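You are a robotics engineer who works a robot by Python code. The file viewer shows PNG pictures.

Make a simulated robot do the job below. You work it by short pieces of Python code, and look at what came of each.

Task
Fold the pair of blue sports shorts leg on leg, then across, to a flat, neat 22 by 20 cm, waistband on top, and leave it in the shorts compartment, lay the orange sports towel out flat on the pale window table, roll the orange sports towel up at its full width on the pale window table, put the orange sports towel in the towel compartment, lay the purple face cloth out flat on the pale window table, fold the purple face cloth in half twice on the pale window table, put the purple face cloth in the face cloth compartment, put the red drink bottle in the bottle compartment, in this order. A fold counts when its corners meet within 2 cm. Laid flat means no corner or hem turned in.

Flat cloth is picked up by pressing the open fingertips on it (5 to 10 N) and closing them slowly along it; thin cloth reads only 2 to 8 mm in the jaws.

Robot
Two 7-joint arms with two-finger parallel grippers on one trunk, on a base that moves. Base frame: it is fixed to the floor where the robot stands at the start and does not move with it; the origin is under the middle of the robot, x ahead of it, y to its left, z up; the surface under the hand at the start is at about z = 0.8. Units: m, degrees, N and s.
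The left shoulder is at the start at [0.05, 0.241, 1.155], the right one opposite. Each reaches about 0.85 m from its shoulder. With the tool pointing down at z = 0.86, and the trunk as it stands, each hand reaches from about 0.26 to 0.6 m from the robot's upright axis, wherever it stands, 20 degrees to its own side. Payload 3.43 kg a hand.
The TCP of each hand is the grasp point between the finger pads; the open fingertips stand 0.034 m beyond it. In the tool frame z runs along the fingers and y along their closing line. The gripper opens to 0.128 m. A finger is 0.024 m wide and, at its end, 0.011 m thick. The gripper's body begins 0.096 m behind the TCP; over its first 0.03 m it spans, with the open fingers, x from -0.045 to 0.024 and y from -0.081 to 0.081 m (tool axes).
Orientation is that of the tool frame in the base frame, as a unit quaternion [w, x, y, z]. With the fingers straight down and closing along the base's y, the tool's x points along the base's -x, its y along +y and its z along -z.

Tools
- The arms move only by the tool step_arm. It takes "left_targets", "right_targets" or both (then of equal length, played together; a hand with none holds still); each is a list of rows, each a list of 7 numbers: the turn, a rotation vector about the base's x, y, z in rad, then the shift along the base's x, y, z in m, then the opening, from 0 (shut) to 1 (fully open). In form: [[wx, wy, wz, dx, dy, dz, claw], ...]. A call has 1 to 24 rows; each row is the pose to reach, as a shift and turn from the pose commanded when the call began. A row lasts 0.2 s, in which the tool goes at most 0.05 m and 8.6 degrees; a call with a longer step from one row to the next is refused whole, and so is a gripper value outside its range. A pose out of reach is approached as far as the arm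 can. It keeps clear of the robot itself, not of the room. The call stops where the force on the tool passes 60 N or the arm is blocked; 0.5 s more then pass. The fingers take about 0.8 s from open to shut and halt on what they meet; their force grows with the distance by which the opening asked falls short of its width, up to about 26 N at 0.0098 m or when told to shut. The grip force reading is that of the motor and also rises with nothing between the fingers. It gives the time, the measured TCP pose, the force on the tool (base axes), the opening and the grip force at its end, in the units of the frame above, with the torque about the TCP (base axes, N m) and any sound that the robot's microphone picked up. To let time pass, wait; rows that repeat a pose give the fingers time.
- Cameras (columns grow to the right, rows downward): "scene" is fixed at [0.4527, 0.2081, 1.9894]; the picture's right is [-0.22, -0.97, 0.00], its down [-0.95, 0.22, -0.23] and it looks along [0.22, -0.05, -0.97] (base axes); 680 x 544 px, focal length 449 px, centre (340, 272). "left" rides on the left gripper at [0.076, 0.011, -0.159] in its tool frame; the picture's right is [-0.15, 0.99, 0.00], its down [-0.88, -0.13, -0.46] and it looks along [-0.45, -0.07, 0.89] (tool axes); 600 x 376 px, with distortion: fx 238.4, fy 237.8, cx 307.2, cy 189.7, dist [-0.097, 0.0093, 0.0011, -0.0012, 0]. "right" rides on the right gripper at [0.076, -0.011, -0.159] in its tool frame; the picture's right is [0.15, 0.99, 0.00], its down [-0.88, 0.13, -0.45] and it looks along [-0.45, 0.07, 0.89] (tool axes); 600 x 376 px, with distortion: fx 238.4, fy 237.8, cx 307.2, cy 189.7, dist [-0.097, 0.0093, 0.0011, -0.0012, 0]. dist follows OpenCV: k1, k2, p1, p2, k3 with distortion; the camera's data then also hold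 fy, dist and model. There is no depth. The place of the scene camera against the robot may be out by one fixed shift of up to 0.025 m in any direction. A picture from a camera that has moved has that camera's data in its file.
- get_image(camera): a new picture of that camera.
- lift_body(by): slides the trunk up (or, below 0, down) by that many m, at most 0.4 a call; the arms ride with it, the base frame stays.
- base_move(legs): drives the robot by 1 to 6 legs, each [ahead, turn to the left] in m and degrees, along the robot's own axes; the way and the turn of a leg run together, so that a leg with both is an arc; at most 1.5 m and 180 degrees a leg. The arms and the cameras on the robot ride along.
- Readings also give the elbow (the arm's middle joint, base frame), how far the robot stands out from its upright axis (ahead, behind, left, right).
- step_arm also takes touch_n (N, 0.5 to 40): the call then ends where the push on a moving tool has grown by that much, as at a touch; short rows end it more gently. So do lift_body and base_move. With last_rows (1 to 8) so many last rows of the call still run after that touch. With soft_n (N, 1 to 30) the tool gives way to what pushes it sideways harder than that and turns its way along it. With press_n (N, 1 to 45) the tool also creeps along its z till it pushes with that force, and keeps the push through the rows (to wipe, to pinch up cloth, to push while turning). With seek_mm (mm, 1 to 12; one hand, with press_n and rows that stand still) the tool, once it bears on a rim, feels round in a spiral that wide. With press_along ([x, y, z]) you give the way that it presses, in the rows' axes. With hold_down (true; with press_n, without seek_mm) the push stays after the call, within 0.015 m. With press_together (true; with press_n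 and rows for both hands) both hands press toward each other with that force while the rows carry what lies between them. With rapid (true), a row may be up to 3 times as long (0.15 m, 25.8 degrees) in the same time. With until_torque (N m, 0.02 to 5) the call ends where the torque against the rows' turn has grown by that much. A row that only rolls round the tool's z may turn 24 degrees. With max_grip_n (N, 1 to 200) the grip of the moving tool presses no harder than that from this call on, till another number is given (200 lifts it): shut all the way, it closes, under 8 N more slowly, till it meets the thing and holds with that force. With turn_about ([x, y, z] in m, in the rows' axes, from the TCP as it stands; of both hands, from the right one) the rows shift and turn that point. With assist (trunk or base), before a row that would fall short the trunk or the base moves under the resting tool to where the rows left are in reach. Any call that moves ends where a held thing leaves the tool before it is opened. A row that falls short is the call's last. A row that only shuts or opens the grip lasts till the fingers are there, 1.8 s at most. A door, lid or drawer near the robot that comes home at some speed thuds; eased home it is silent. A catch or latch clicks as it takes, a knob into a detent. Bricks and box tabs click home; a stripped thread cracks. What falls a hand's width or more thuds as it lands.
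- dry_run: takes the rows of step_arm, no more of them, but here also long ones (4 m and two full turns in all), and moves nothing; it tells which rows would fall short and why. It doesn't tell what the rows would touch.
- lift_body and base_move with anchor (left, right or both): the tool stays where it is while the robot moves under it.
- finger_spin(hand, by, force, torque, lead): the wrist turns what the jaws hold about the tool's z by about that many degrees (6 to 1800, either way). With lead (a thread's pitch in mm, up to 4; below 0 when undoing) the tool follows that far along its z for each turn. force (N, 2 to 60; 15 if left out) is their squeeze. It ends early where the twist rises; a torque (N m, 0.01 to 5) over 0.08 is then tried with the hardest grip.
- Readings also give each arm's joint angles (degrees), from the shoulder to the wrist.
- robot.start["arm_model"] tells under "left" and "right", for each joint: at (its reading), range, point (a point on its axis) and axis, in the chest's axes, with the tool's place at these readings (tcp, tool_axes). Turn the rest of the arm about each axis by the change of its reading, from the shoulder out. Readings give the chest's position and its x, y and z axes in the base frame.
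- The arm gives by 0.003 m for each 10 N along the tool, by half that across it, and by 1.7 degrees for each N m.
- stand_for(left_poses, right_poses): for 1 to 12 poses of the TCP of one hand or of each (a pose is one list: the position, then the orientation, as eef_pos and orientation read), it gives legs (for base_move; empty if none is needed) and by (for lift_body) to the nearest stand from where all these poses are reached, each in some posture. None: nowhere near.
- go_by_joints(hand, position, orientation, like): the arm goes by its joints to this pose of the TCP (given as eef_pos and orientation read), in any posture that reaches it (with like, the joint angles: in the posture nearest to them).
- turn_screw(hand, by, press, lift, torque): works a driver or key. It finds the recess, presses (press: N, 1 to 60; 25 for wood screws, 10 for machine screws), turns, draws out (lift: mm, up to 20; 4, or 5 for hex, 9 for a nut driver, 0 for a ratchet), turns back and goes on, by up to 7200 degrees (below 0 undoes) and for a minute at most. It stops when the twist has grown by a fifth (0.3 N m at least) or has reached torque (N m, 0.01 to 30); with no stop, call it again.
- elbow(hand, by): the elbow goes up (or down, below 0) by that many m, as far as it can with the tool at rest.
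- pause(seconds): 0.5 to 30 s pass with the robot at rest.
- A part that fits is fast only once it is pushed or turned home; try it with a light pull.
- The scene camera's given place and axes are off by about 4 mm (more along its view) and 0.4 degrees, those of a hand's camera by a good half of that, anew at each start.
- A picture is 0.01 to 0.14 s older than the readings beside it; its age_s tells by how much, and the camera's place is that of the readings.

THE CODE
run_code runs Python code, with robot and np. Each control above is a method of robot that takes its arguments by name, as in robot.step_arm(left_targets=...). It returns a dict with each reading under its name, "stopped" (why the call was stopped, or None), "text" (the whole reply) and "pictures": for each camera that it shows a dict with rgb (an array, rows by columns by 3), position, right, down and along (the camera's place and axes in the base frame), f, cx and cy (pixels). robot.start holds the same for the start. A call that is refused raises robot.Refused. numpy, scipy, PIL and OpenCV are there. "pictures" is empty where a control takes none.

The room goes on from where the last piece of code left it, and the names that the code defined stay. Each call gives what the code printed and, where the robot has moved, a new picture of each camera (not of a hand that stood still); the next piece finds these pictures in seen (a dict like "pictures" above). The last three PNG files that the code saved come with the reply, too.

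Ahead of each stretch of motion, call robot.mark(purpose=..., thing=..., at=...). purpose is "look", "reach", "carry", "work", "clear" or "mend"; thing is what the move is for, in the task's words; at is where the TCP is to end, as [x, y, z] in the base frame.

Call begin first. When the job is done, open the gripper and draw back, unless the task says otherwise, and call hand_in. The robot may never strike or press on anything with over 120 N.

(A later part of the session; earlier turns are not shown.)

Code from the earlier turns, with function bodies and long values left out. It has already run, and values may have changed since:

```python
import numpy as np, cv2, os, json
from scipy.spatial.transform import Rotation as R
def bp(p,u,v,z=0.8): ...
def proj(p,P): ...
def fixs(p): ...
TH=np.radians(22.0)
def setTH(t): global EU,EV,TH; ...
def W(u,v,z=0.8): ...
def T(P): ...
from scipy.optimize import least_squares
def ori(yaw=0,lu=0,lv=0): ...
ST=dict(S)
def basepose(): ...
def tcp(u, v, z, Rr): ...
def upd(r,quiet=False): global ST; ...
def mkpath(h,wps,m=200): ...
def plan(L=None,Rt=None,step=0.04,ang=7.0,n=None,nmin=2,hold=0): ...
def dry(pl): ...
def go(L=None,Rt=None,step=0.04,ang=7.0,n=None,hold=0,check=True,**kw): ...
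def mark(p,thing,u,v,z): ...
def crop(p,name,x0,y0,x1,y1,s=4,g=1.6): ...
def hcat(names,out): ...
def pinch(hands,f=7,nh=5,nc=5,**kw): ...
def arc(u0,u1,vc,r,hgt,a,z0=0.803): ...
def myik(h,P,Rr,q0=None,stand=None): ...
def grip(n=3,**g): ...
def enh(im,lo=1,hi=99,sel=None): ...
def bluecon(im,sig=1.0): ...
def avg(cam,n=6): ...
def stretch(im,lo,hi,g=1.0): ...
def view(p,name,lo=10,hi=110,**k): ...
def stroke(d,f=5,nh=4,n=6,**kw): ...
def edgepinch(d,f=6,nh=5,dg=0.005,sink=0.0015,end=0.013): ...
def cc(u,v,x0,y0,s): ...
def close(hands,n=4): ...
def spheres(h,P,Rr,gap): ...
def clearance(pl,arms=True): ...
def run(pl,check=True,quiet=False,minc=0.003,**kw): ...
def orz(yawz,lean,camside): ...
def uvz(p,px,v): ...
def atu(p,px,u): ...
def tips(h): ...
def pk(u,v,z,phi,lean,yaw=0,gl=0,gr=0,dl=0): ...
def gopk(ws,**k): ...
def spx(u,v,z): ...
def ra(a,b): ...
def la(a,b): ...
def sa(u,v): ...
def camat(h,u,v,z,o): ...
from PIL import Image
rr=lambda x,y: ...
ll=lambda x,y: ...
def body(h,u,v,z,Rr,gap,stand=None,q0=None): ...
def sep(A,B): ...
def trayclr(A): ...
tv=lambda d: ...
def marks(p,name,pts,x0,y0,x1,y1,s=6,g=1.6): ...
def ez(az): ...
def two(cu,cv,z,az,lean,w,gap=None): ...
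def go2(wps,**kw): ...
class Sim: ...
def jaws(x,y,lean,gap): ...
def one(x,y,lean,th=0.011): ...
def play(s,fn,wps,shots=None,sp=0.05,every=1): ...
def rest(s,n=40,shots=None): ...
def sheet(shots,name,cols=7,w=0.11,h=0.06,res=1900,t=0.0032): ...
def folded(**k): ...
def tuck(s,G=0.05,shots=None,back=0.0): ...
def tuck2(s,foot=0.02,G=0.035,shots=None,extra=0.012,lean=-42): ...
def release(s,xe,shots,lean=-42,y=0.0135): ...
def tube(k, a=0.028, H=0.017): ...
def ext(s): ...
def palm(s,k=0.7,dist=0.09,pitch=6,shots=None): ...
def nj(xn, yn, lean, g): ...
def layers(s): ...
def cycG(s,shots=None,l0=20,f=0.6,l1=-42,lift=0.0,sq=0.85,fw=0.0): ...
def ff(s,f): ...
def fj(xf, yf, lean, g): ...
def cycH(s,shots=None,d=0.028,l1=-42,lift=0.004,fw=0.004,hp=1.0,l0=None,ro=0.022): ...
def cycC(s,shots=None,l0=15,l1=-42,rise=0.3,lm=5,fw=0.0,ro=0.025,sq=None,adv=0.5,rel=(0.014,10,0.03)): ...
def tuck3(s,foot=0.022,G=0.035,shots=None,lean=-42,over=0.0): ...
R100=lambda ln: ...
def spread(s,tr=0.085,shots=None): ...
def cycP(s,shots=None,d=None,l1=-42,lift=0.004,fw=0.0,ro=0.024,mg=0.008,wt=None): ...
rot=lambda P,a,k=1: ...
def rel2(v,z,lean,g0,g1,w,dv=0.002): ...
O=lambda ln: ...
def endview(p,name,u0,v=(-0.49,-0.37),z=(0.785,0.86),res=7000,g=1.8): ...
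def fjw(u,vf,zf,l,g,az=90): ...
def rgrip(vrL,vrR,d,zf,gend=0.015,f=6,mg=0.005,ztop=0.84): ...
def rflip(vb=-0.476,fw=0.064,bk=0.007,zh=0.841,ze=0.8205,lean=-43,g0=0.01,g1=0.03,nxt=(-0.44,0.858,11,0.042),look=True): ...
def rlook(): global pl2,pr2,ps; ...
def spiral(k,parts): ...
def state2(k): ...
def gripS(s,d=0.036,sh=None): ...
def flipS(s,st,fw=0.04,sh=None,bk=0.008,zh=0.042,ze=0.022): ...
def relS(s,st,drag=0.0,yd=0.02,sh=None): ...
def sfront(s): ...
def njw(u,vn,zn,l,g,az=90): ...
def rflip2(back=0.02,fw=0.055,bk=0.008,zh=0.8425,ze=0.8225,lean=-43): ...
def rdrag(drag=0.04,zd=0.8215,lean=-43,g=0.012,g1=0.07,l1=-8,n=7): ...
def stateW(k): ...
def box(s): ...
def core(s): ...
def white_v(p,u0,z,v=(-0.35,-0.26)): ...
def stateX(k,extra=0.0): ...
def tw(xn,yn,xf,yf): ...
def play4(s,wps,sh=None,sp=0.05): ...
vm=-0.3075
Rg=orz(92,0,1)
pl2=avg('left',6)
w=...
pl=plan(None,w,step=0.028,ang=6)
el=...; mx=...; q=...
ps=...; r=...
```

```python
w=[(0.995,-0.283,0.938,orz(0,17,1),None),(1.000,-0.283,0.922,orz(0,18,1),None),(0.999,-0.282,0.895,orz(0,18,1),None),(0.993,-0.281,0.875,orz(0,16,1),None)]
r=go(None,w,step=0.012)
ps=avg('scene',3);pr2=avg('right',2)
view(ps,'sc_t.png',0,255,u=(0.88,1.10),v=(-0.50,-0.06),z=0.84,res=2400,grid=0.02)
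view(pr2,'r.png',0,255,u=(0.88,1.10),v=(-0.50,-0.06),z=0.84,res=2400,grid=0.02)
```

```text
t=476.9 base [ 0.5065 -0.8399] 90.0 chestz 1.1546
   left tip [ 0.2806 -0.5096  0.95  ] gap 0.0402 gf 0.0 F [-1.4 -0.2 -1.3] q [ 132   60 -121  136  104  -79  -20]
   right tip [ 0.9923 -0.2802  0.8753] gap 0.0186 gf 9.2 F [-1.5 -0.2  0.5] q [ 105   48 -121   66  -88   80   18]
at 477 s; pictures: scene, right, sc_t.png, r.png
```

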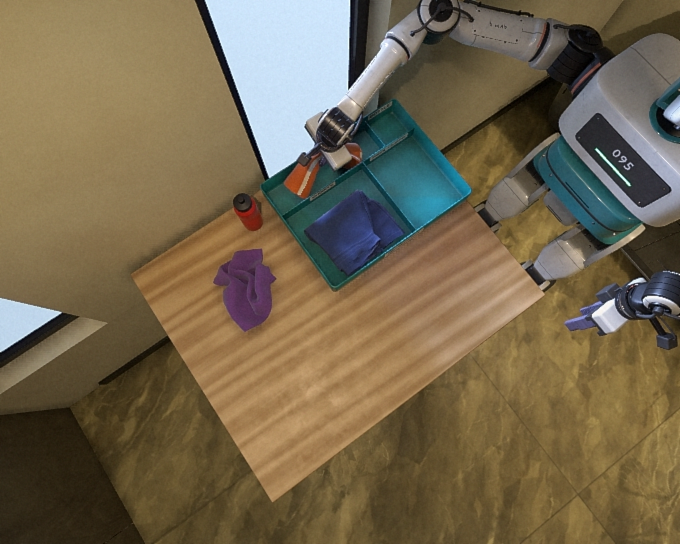

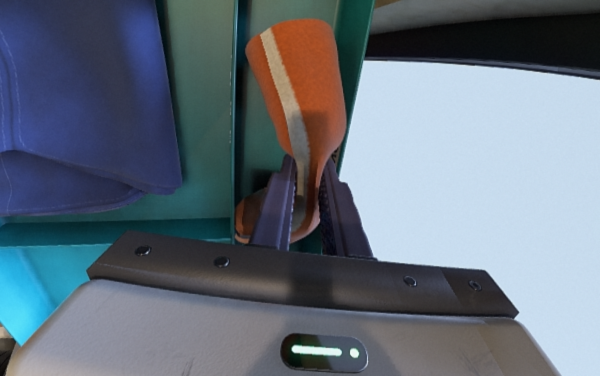

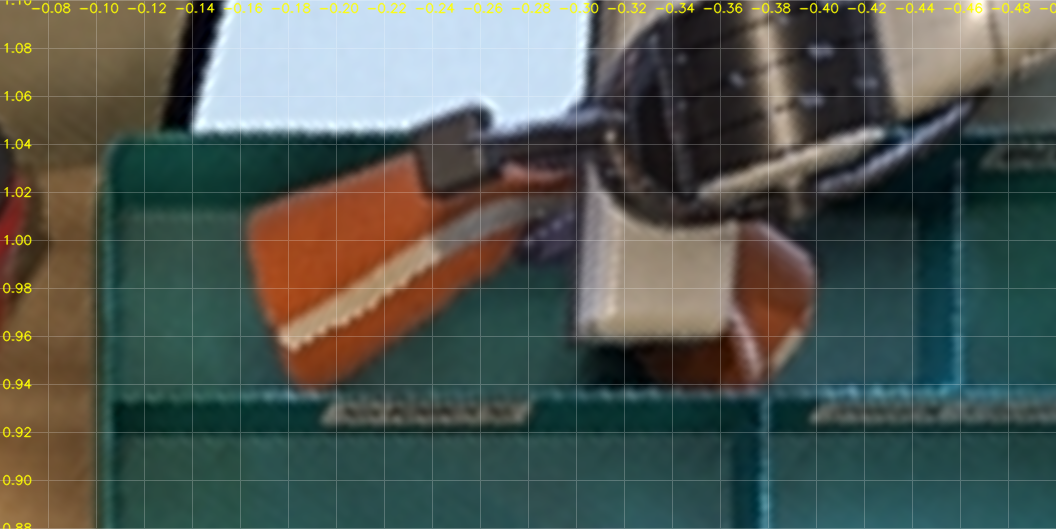

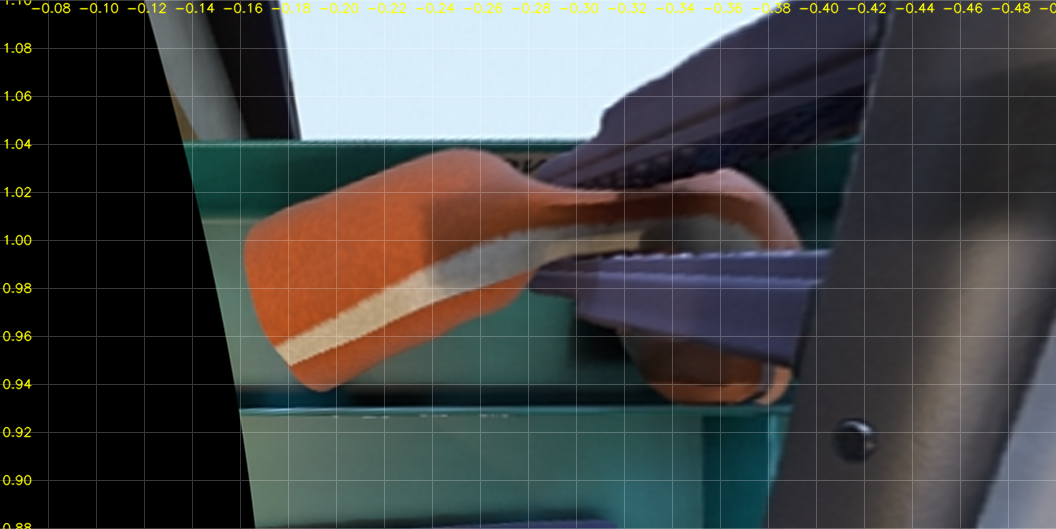

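```python
w=[(0.986,-0.272,0.856,orz(0,14,1),None),(0.981,-0.272,0.842,orz(0,12,1),None),(0.980,-0.282,0.831,orz(0,12,1),None),(0.982,-0.284,0.828,orz(0,12,1),None)]
r=go(None,w,step=0.01)
if r is not None and not r.get('stopped'):
    mark('clear','orange sports towel',0.93,-0.30,0.99)
    Rr=orz(0,12,1)
    S=[(0.983,0.828,0.034),(0.984,0.828,0.048),(0.985,0.829,0.054),(0.985,0.835,0.058),(0.985,0.845,0.062),(0.985,0.856,0.074),(0.983,0.868,0.086),(0.978,0.882,0.09),(0.972,0.90,0.09)]
    pl={'right':[(tcp(u,-0.284,z,Rr),Rr,g/0.128) for u,z,g in S]}
    pl['right']+=[(tcp(u,v,z,orz(a,l,1)),orz(a,l,1),g/0.128) for u,v,z,a,l,g in[(0.962,-0.287,0.924,2,12,0.085),(0.945,-0.296,0.946,6,11,0.07),(0.92,-0.312,0.96,12,10,0.055),(0.892,-0.333,0.966,19,9,0.045),(0.865,-0.356,0.968,26,8,0.04),(0.84,-0.38,0.968,33,7,0.04)]]
    r=run(pl)
ps=avg('scene',8);pr2=avg('right',4)
view(ps,'sc_t.png',0,255,u=(0.88,1.10),v=(-0.50,-0.06),z=0.83,res=2800,grid=0.02)
view(pr2,'r.png',0,255,u=(0.88,1.10),v=(-0.50,-0.06),z=0.83,res=2400,grid=0.02)
```

```text
t=478.5 base [ 0.5065 -0.8399] 90.0 chestz 1.1546
   left tip [ 0.2806 -0.5097  0.9501] gap 0.0402 gf 0.1 F [-1.4 -0.3 -1.5] q [ 132   60 -121  136  104  -79  -20]
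   right tip [ 0.9821 -0.2843  0.8287] gap 0.0186 gf 8.7 F [-1.7  1.2  1.9] q [  99   48 -120   65  -86   75   16]
t=482.1 base [ 0.5065 -0.8399] 90.0 chestz 1.154
   left tip [ 0.2806 -0.5096  0.95  ] gap 0.0402 gf 0.0 F [-1.2 -0.6 -1.9] q [ 132   60 -121  136  104  -79  -20]
   right tip [ 0.84   -0.38    0.9678] gap 0.0399 gf 0.1 F [1.2 1.5 1.1] q [ 121   58 -115  106  -81   89   11]
at 482 s; pictures: scene, right, sc_t.png, r.png
```

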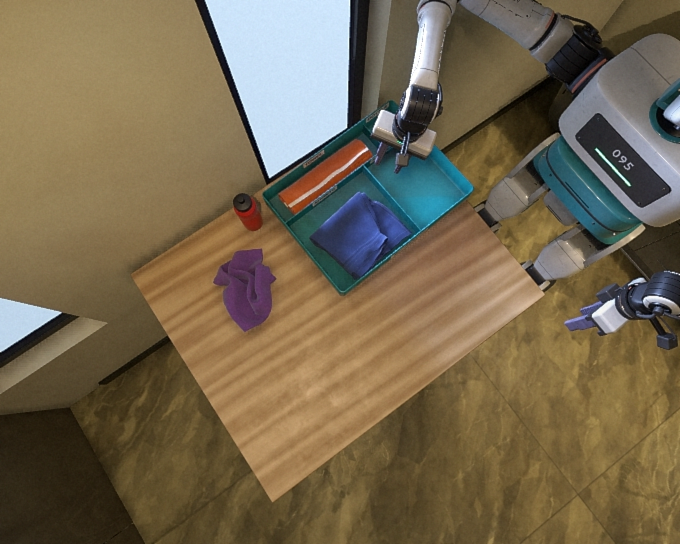

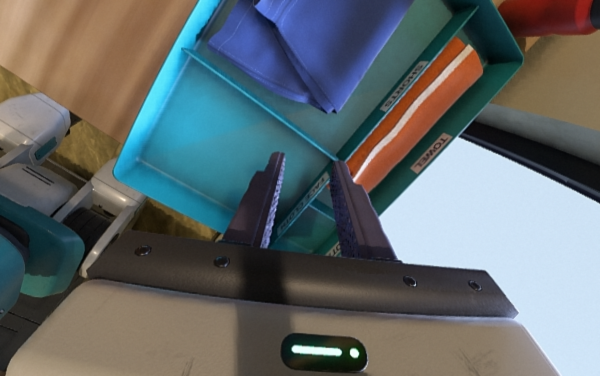

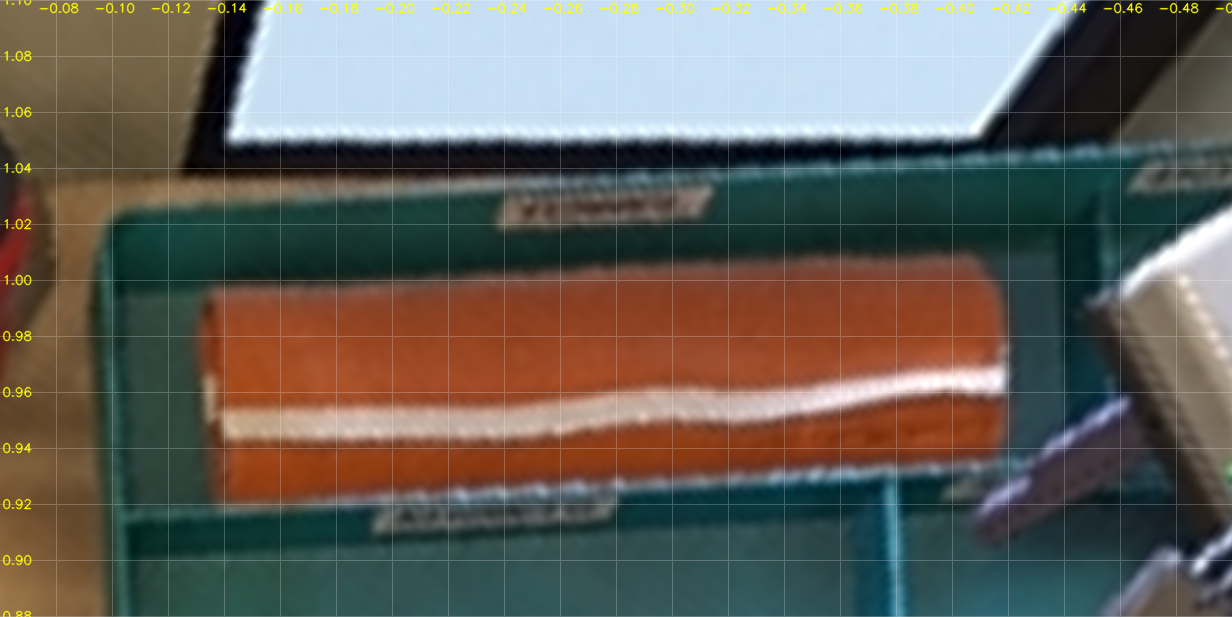

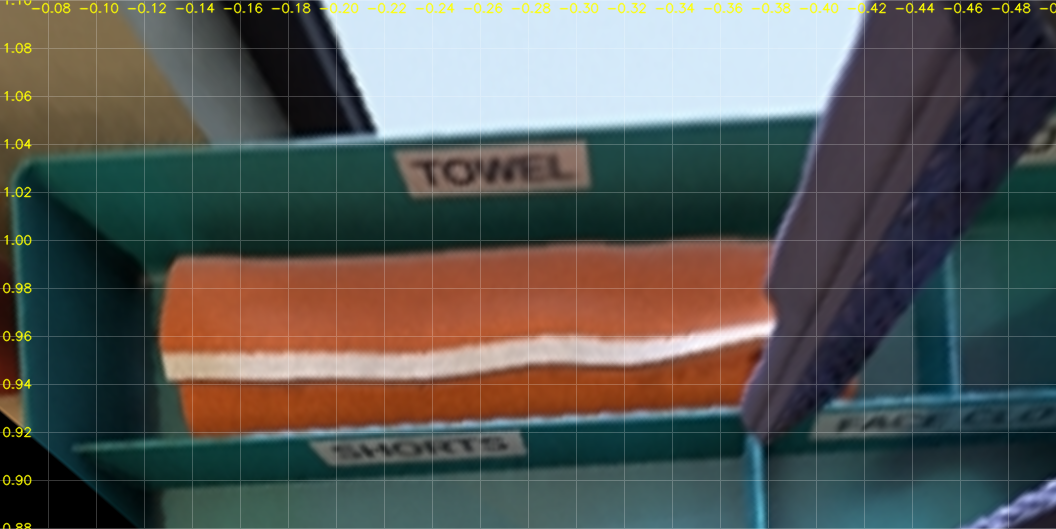

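```python
ps=avg('scene',10)
view(ps,'sc_t.png',0,200,u=(0.62,1.08),v=(-0.62,-0.05),z=0.858,res=2200,grid=0.02)
view(ps,'a.png',0,200,u=(0.62,0.95),v=(-0.42,-0.08),z=0.815,res=2800,grid=0.02)
view(ps,'b.png',0,160,u=(0.66,1.06),v=(-0.10,0.24),z=0.81,res=2600,grid=0.02)
```

```text
at 482 s; pictures: sc_t.png, a.png, b.png
```

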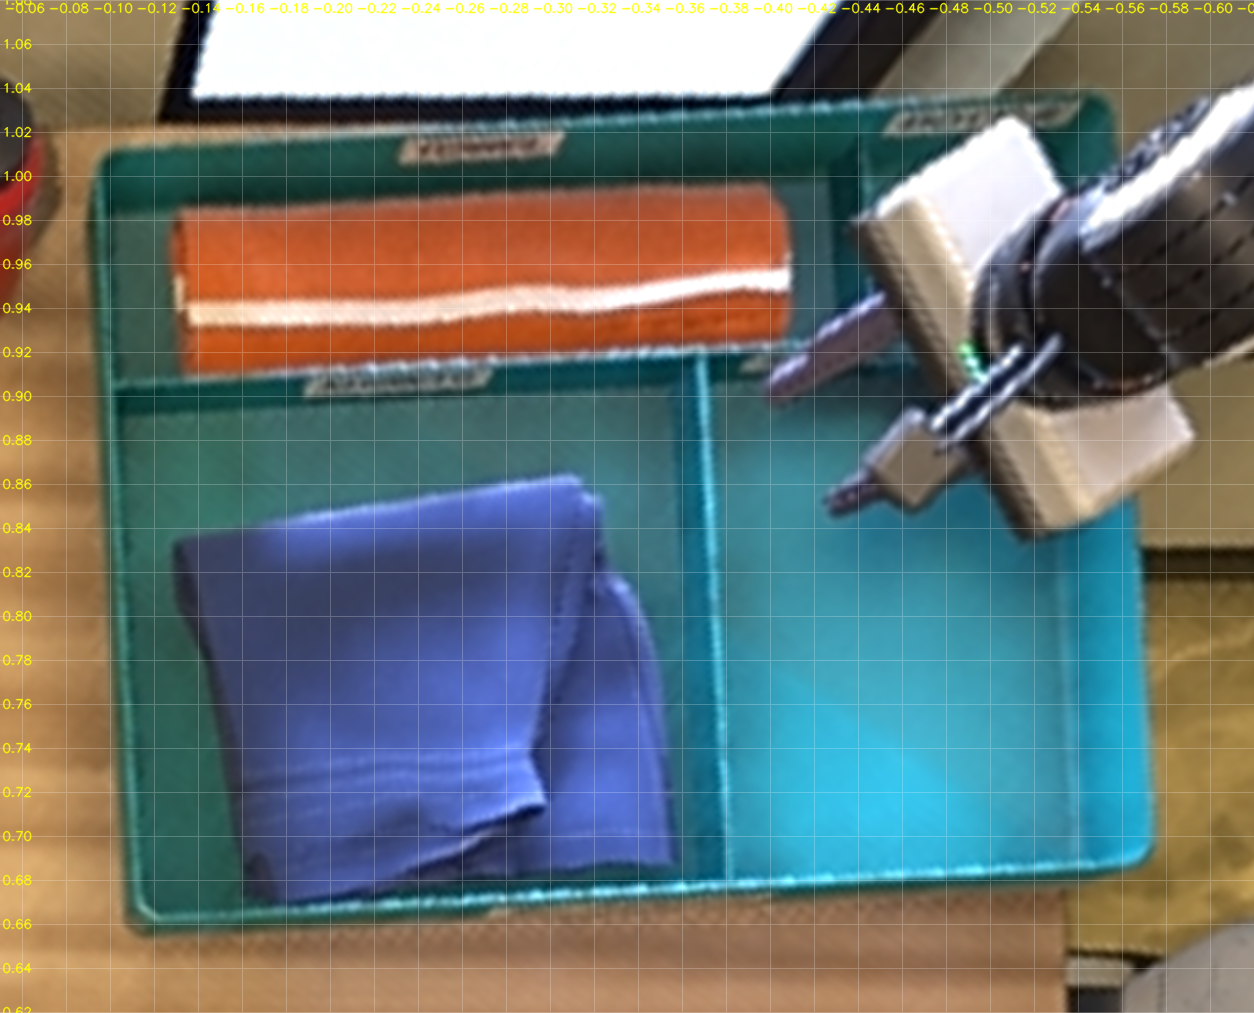

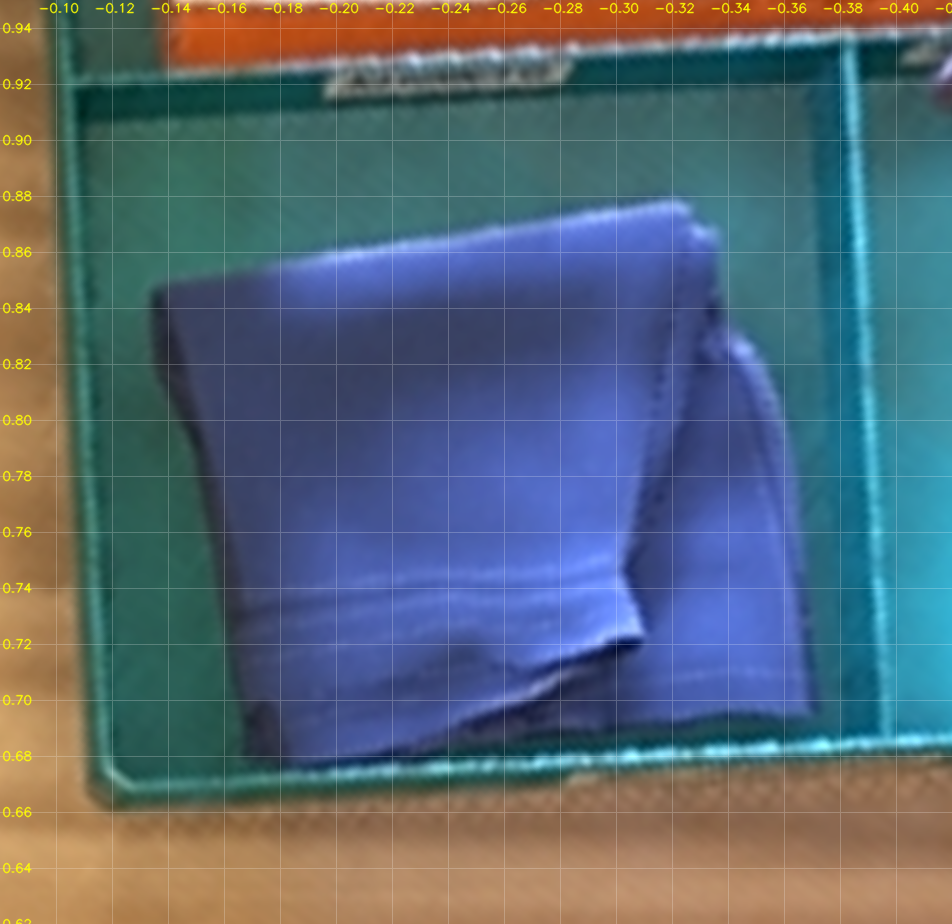

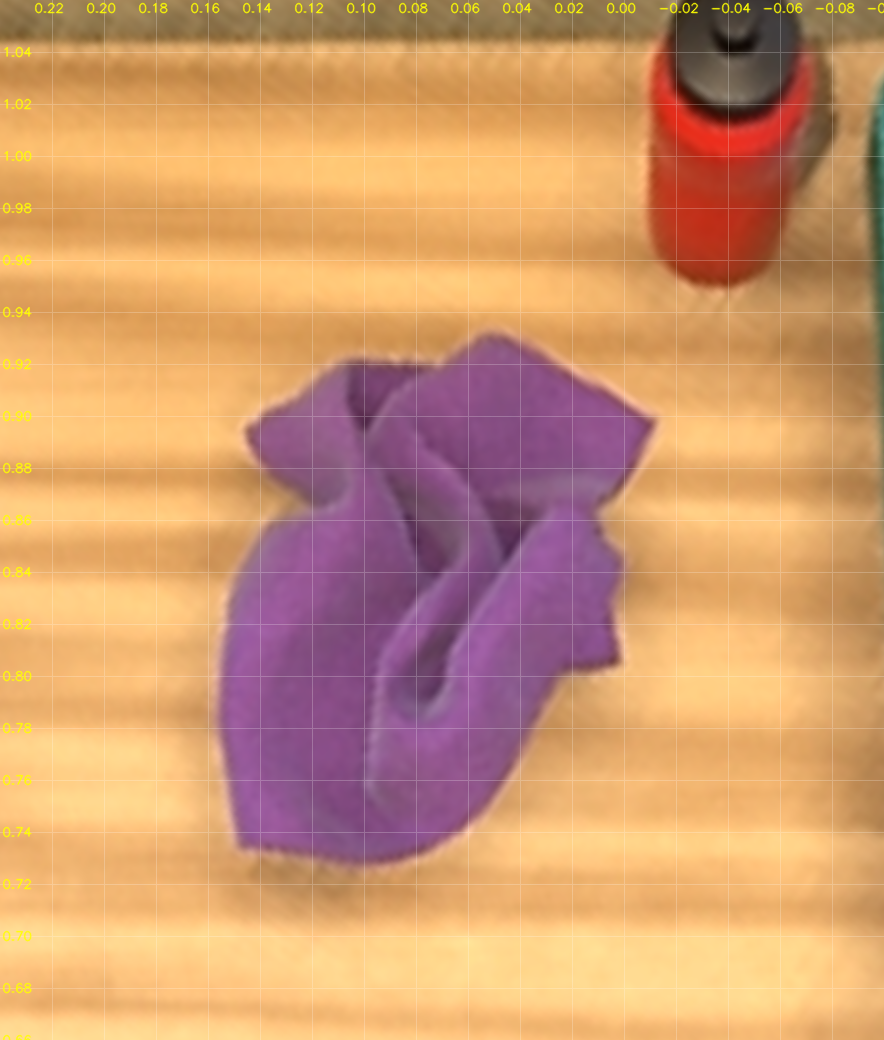

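```python
print(ST['trunk travel left (down, up)'],ST['stands out'],ST['robot x, y, heading'])
def flat(az,lean):
    """tool along azimuth az, leaning by lean from the vertical, closing line level, camera on top (away from the robot)"""
    return R.from_rotvec([0,0,np.radians(az)])*ori(180,-lean,0)
def flatb(az,lean):
    return R.from_rotvec([0,0,np.radians(az)])*ori(0,-lean,0)
for f_ in(flat,flatb):
    M=f_(0,60).as_matrix();print([np.round([M[:,i]@EU,M[:,i]@EV,M[2,i]],2) for i in range(3)])
```

```text
[-0.325, 0.076] [0.52, 0.28, 0.57, 0.57] [0.7904, -0.5808, 112.6]
[array([ 0.5 , -0.  ,  0.87]), array([-0., -1., -0.]), array([ 0.87,  0.  , -0.5 ])]
[array([-0.5 , -0.  , -0.87]), array([-0.,  1., -0.]), array([ 0.87, -0.  , -0.5 ])]
at 482 s; pictures: none, as the robot has not moved
```

```python
def wd_(h,u,v,z,Rr,stand,dz=0):
    """wrist distance from the shoulder"""
    a=np.radians(stand[2]);sg=1 if h=='left' else -1
    s=np.array([stand[0]+0.05*np.cos(a)-sg*0.241*np.sin(a),stand[1]+0.05*np.sin(a)+sg*0.241*np.cos(a),1.155+dz])
    w=T(W(u,v,z)-Rr.apply([0,0,0.27]));return round(float(np.linalg.norm(w-s)),3)
for st in[(0.115,-0.02,0),(0.115,0.03,0),(0.115,-0.05,0),(0.135,-0.03,0),(0.125,-0.02,10)]:
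    print(st)
    print('  A',[wd_('left',0.75,0.135,0.803,flat(-10,l),st) for l in(0,10,20)],' D',[wd_('right',0.815,0.01,0.803,flat(20,l),st) for l in(10,20,30,40)])
    print('  comp',[wd_('right',0.76,-0.47,0.81,flat(-20,l),st) for l in(0,10,20,30)])
    for dz in(0,-0.12,-0.2):
        print('  bottle dz',dz,[wd_('right',0.978+0.012,-0.034,0.915,flat(15,l),st,dz) for l in(70,80,88)],[wd_('right',0.985+0.012,-0.503,0.92,flat(-15,l),st,dz) for l in(70,80,88)],'left',[wd_('left',0.978+0.012,-0.04,0.915,flat(-15,l),st,dz) for l in(70,80,88)])
```

```text
(0.115, -0.02, 0)
  A [0.597, 0.551, 0.509]  D [0.663, 0.62, 0.582, 0.55]
  comp [0.635, 0.589, 0.546, 0.508]
  bottle dz 0 [0.62, 0.621, 0.63] [0.629, 0.629, 0.638] left [0.63, 0.63, 0.639]
  bottle dz -0.12 [0.603, 0.594, 0.596] [0.613, 0.605, 0.606] left [0.613, 0.604, 0.606]
  bottle dz -0.2 [0.604, 0.59, 0.587] [0.616, 0.601, 0.597] left [0.614, 0.6, 0.597]
(0.115, 0.03, 0)
  A [0.606, 0.56, 0.518]  D [0.645, 0.602, 0.564, 0.533]
  comp [0.653, 0.607, 0.564, 0.526]
  bottle dz 0 [0.609, 0.61, 0.619] [0.645, 0.645, 0.653] left [0.647, 0.647, 0.656]
  bottle dz -0.12 [0.591, 0.583, 0.585] [0.629, 0.621, 0.622] left [0.63, 0.622, 0.624]
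  bottle dz -0.2 [0.593, 0.578, 0.575] [0.632, 0.617, 0.614] left [0.632, 0.618, 0.614]
(0.115, -0.05, 0)
  A [0.593, 0.548, 0.505]  D [0.675, 0.632, 0.594, 0.563]
  comp [0.626, 0.58, 0.537, 0.499]
  bottle dz 0 [0.628, 0.629, 0.638] [0.621, 0.622, 0.631] left [0.621, 0.622, 0.631]
  bottle dz -0.12 [0.611, 0.603, 0.605] [0.605, 0.597, 0.598] left [0.604, 0.595, 0.597]
  bottle dz -0.2 [0.613, 0.599, 0.595] [0.608, 0.593, 0.589] left [0.605, 0.591, 0.588]
(0.135, -0.03, 0)
  A [0.576, 0.53, 0.488]  D [0.649, 0.606, 0.568, 0.537]
  comp [0.613, 0.567, 0.524, 0.486]
  bottle dz 0 [0.604, 0.605, 0.614] [0.608, 0.608, 0.617] left [0.608, 0.609, 0.618]
  bottle dz -0.12 [0.586, 0.578, 0.58] [0.591, 0.583, 0.584] left [0.59, 0.582, 0.584]
  bottle dz -0.2 [0.588, 0.573, 0.57] [0.594, 0.579, 0.575] left [0.592, 0.578, 0.575]
(0.125, -0.02, 10)
  A [0.63, 0.584, 0.541]  D [0.612, 0.569, 0.531, 0.501]
  comp [0.592, 0.546, 0.503, 0.466]
  bottle dz 0 [0.569, 0.571, 0.581] [0.586, 0.587, 0.596] left [0.661, 0.661, 0.669]
  bottle dz -0.12 [0.55, 0.542, 0.545] [0.569, 0.56, 0.562] left [0.645, 0.637, 0.638]
  bottle dz -0.2 [0.552, 0.537, 0.534] [0.571, 0.556, 0.553] left [0.647, 0.632, 0.629]
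at 482 s; pictures: none, as the robot has not moved
```

```python
mark('reach','purple face cloth',0.822,0.017,0.835)
r=go([(0.385,-0.455,0.965,O(5),0.044)],[(0.73,-0.41,0.97,flat(112,9),0.044),(0.635,-0.435,0.97,flat(105,10),0.044)],step=0.03)
print(ST['stands out'],T(ST['left_elbow']),T(ST['right_elbow']))
def simlegs(p,legs):
    u,v,h=p;out=[]
    for d,t in legs:
        n=20
        for i in range(n):
            h+=t/n/2;u+=d/n*np.cos(np.radians(h));v+=d/n*np.sin(np.radians(h));h+=t/n/2;out.append((u,v,h))
    return np.array(out)
legs=[[0,115],[0.131,-25],[0.547,-95]]
o=simlegs((0.5065,-0.84,90),legs);print(o[19::20].round(3),np.hypot(o[:,0]-0.347,o[:,1]+0.56).min())
```

```text
t=484.1 base [ 0.5065 -0.8399] 90.0 chestz 1.1531
   left tip [ 0.3846 -0.4552  0.9648] gap 0.0432 gf 0.0 F [-2.2 -0.8 -1.7] q [ 127   34 -115  120  111  -74  -14]
   right tip [ 0.6346 -0.4347  0.9695] gap 0.0429 gf 0.0 F [ 0.8 -1.9  0. ] q [ 122   39 -109  121  -76   75   63]
[0.46, 0.28, 0.47, 0.49] [ 0.11   -0.5711  1.307 ] [ 0.9305 -0.5671  1.281 ]
[[  0.506  -0.84  205.   ]
 [  0.38   -0.868 180.   ]
 [  0.051  -0.509  85.   ]] 0.29073495869146254
at 484 s; pictures: scene, right, left
```

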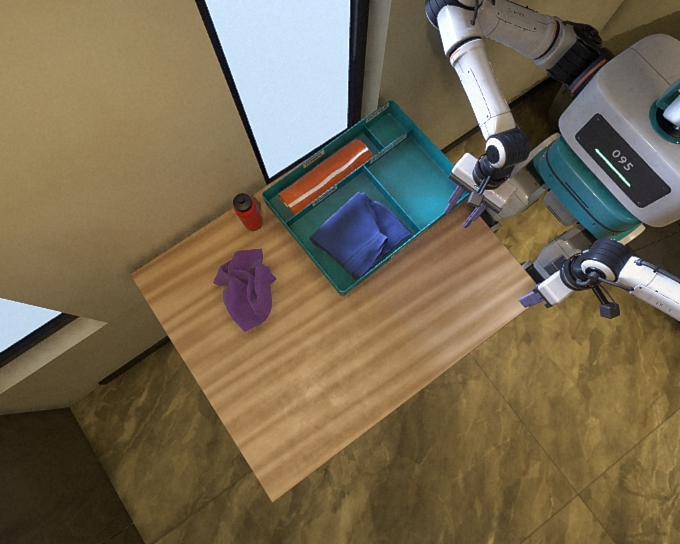

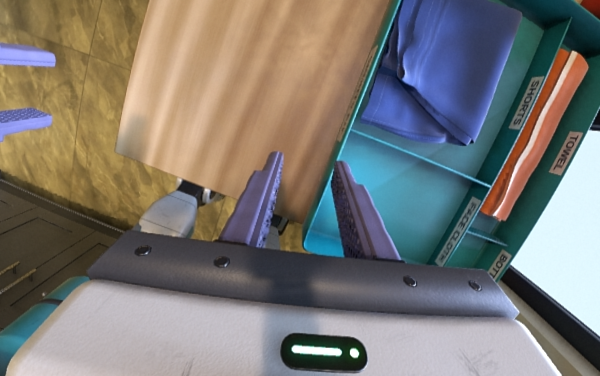

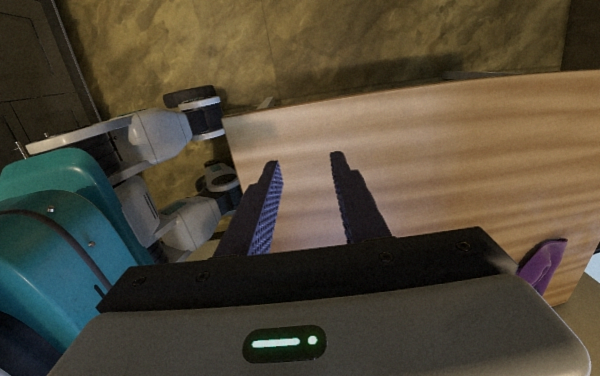

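```python
r=upd(robot.base_move(legs=[[0,115],[0.135,-25],[0.55,-95]]));print(r['stopped']);print(r['text'][:400])
```

```text
t=494.8 base [ 0.0356 -0.5278] 88.4 chestz 1.1532
   left tip [-0.076  -0.14    0.9649] gap 0.0432 gf 0.1 F [-1.   0.5 -1.4] q [ 127   34 -115  120  110  -73  -13]
   right tip [ 0.1746 -0.1269  0.9693] gap 0.0429 gf 0.1 F [-2.2 -0.5  0.7] q [ 121   39 -108  121  -76   75   63]
None
time: 494.8
left_eef_pos: [-0.0152, -0.1612, 0.9988]
left_orientation: [-0.009, -0.182, 0.982, 0.043]
left_force: [-1.1, 0.1, -1.4]
left_moment: [0.01, -0.16, -0.04]
left_finger_gap: 0.0432
left_gripper_force: 0.1
left_joint angles: [126.8, 34.5, -114.6, 119.9, 110.5, -73.4, -13.4]
left_elbow: [-0.233, -0.366, 1.306]
right_eef_pos: [0.2135, -0.0545, 1.0028]
right_orientation: [-0.076, 0.454, 0.887
at 495 s; pictures: scene, right, left
```

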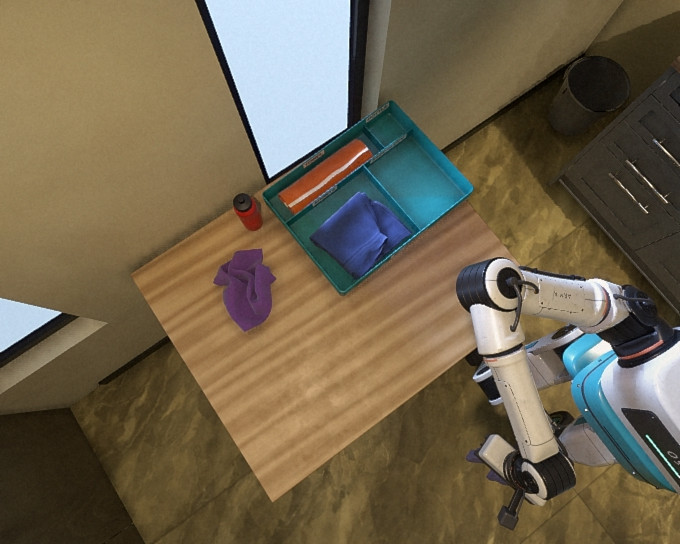

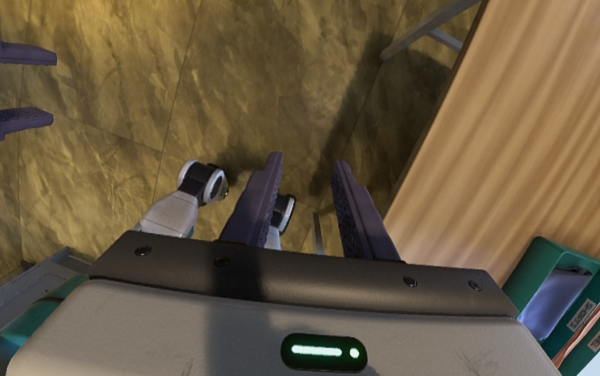

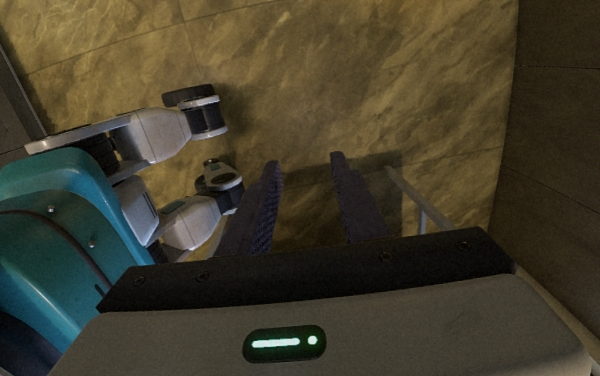

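```python
p=fixs(seen['scene']);wl=[T(bp(p,x,y,0.0)) if True else 0 for x,y in((71,409),(145,543))];print(np.round(wl,3))
b0=T(basepose()[0]);h0=np.degrees(basepose()[1]-TH)
f_=lambda x:(simlegs((b0[0],b0[1],h0),[[x[0],x[1]],[0.06,2-h0-x[1]]])[-1][:2]-[0.112,-0.012])
x=least_squares(f_,[0.45,-5]).x;legs=[[float(x[0]),float(x[1])],[0.06,float(2-h0-x[1])]];print(legs,simlegs((b0[0],b0[1],h0),legs)[19::20])
if min(w[1] for w in wl)>0.62:
    r=upd(robot.base_move(legs=legs));print(r['stopped'])
```

```text
[[1.051 1.017 0.   ]
 [0.422 1.018 0.   ]]
[[0.4800548543328414, -5.349537750615114], [0.06, -81.05046224938488]] [[ 0.0714 -0.0493 83.0505]
 [ 0.112  -0.012   2.    ]]
t=501.3 base [ 0.1214 -0.011 ] -0.4 chestz 1.1532
   left tip [0.5016 0.1147 0.9653] gap 0.0432 gf 0.1 F [ 0.2  0.2 -1. ] q [ 127   34 -114  120  110  -74  -13]
   right tip [ 0.5205 -0.1359  0.9699] gap 0.0429 gf 0.0 F [-1.9 -1.  -0.4] q [ 121   39 -108  121  -76   75   63]
None
at 501 s; pictures: scene, right, left
```

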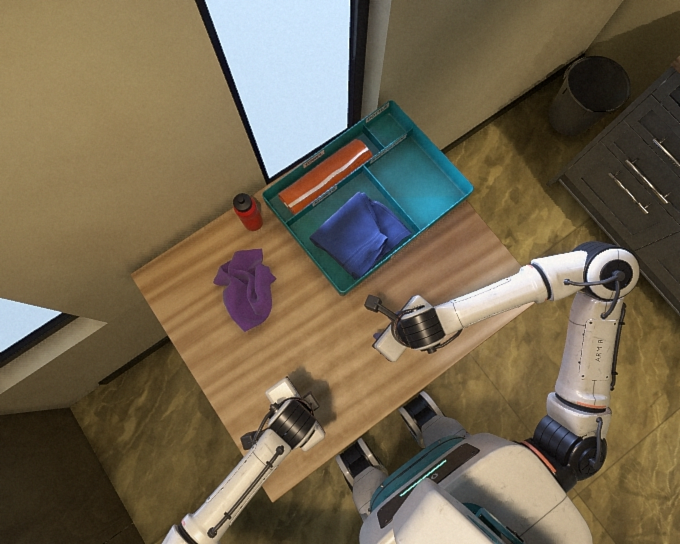

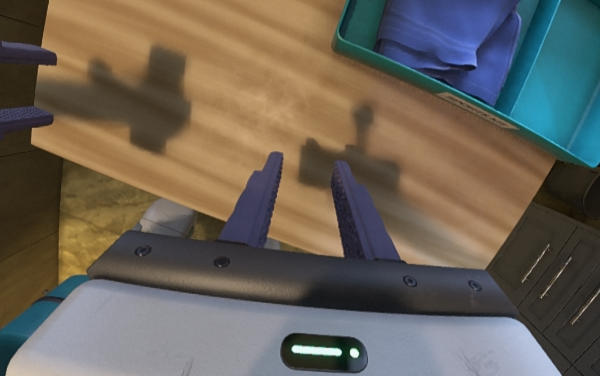

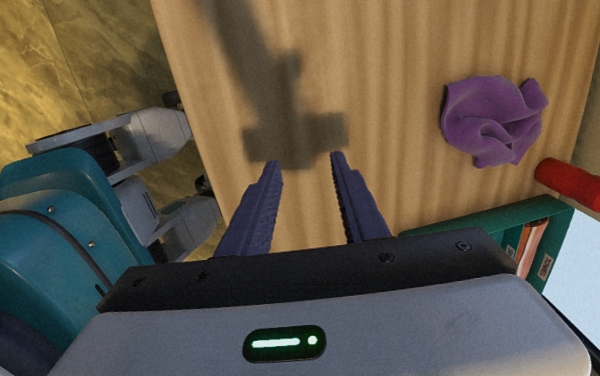

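```python
pl0=avg('left',8);ps=avg('scene',10)
mark('reach','purple face cloth',0.80,0.012,0.835)
r=go([(0.62,0.15,0.935,orz(0,6,1),0.044),(0.69,0.165,0.895,orz(0,8,1),0.044)],[(0.66,-0.085,0.945,flat(20,20),0.044),(0.755,-0.03,0.895,flat(22,29),0.044)],step=0.035)
pl1=avg('left',10);pr1=avg('right',6)
def zoomto(p,name,u,v,z,rad,s=6,g=1.5):
    c=proj(fixs(p),W(u,v,z)[None])[0];H_,W_=p['rgb'].shape[:2];x0,y0=int(max(0,c[0]-rad)),int(max(0,c[1]-rad));x1,y1=int(min(W_,c[0]+rad)),int(min(H_,c[1]+rad))
    crop(p,name,x0,y0,x1,y1,s,g);return x0,y0,s
print(zoomto(pl0,'a.png',0.83,0.07,0.81,65,8),zoomto(pl1,'l.png',0.83,0.07,0.81,105,5),zoomto(pr1,'r.png',0.83,0.07,0.81,105,5))
```

```text
t=503.3 base [ 0.1214 -0.011 ] -0.4 chestz 1.1527
   left tip [0.6898 0.1643 0.8948] gap 0.0432 gf 0.0 F [-0.5  1.9 -0.9] q [ 109   28 -119   82  104  -69  -42]
   right tip [ 0.755  -0.0301  0.8947] gap 0.0429 gf 0.0 F [-1.4 -0.2  0.5] q [ 101   16 -111   79  -97   53   47]
(430, 61, 8) (299, 84, 5) (157, 0, 5)
at 503 s; pictures: scene, right, left, a.png, l.png, r.png
```

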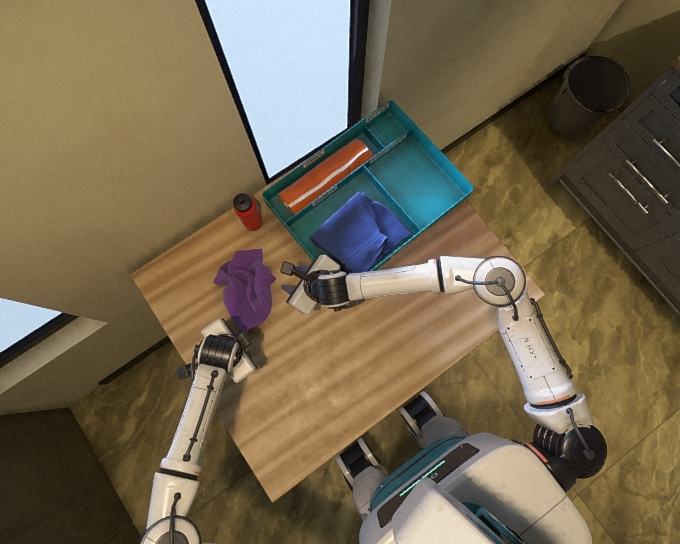

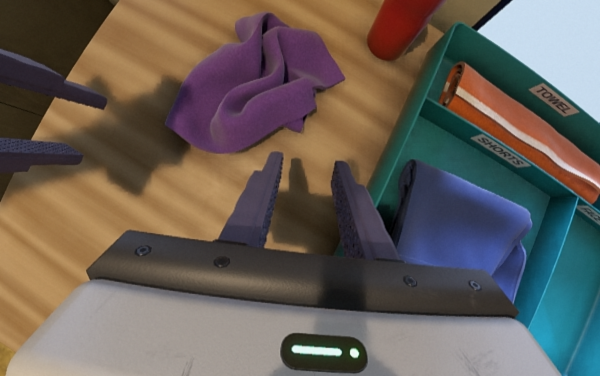

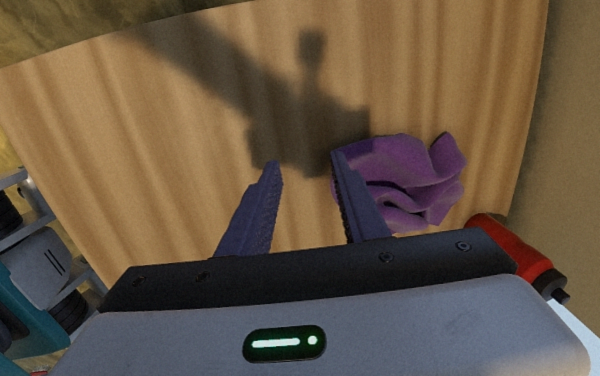

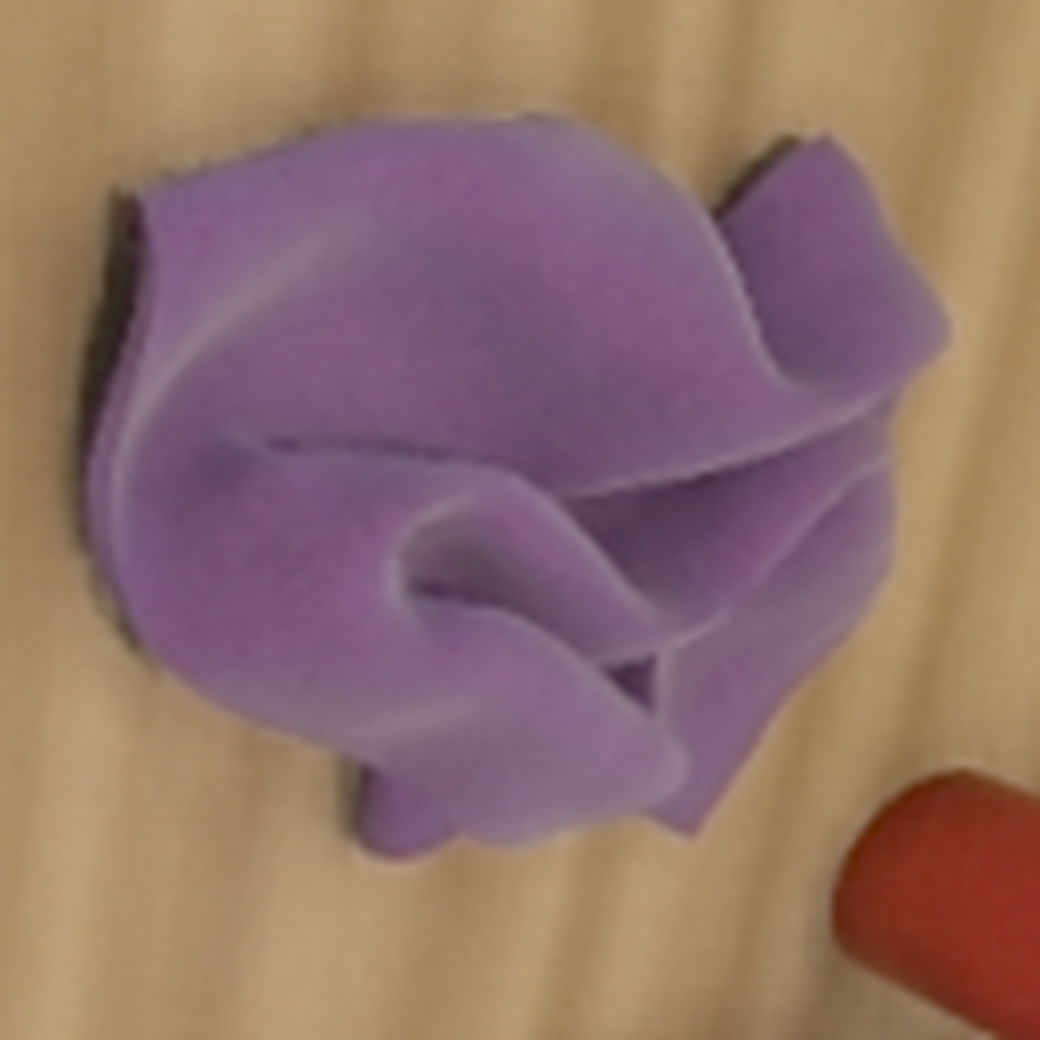

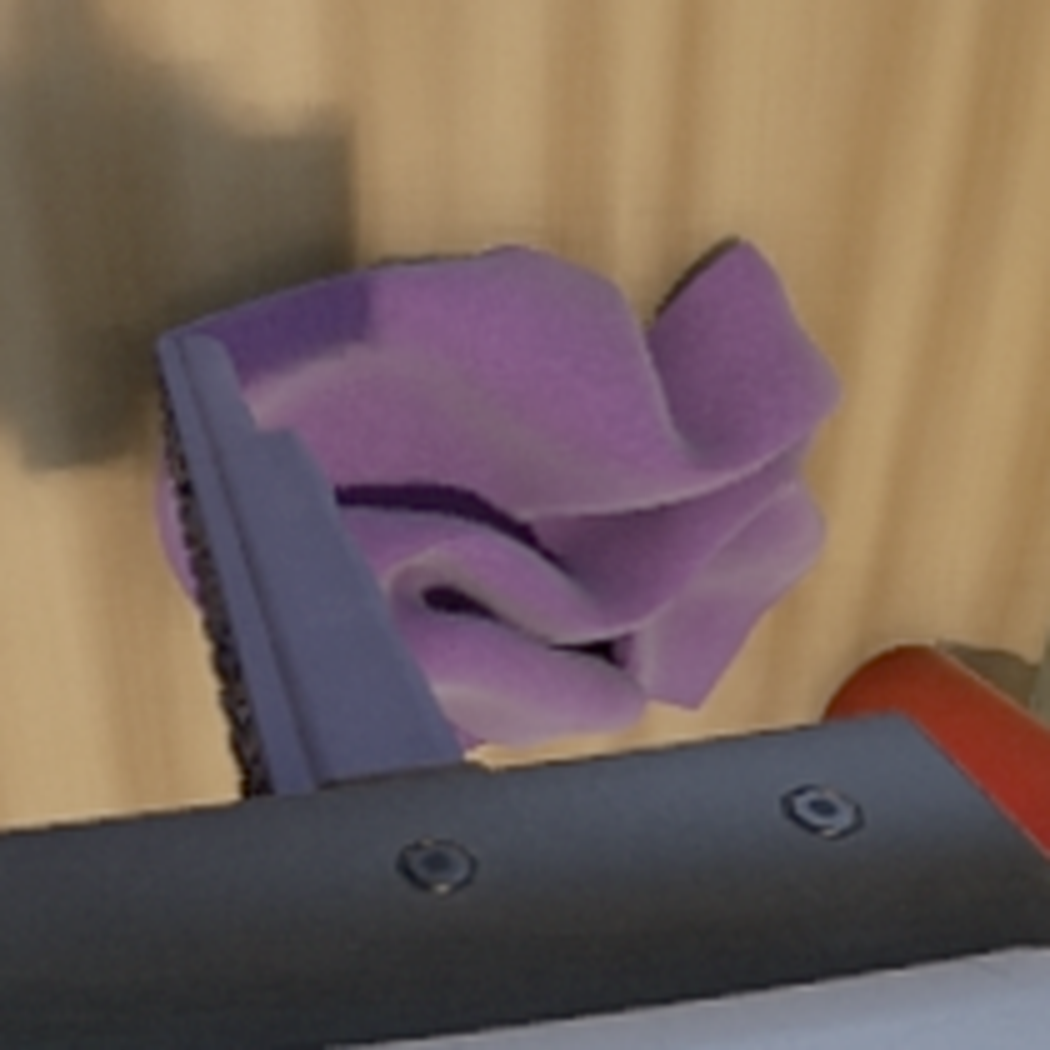

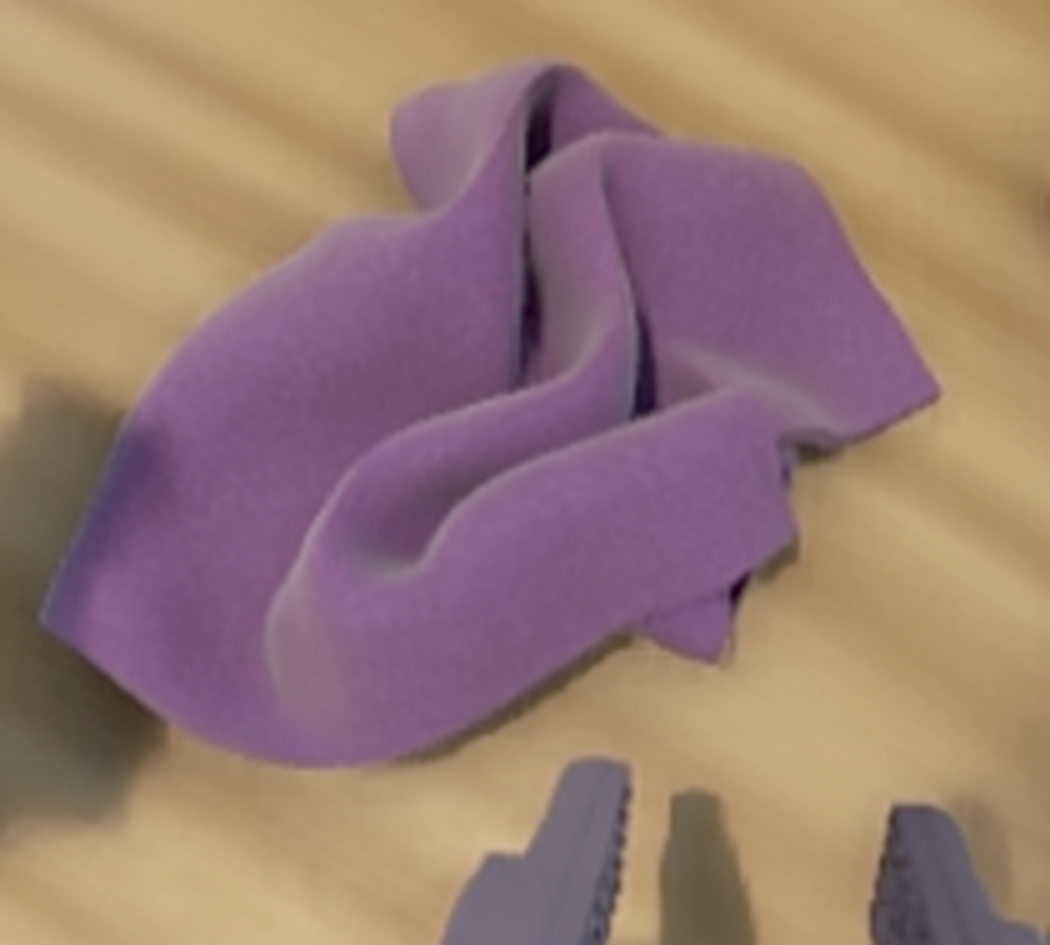

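```python
pr1=avg('right',24);pl1=avg('left',24)
def cs(p,name,x0,y0,x1,y1,s,lo=15,hi=130):
    im=p['rgb'][y0:y1,x0:x1].astype(float);im=np.clip((im-lo)/(hi-lo),0,1)**0.8*255
    Image.fromarray(im.astype(np.uint8)).resize(((x1-x0)*s,(y1-y0)*s),Image.LANCZOS).save(name);return (x0,y0,s)
cs(pr1,'r.png',155,5,355,160,7,10,140)
cs(pr1,'r2.png',265,60,350,145,12,10,140)
cs(pl0,'a.png',430,65,560,180,10,10,120)
```

```text
at 503 s; pictures: r.png, r2.png, a.png
```

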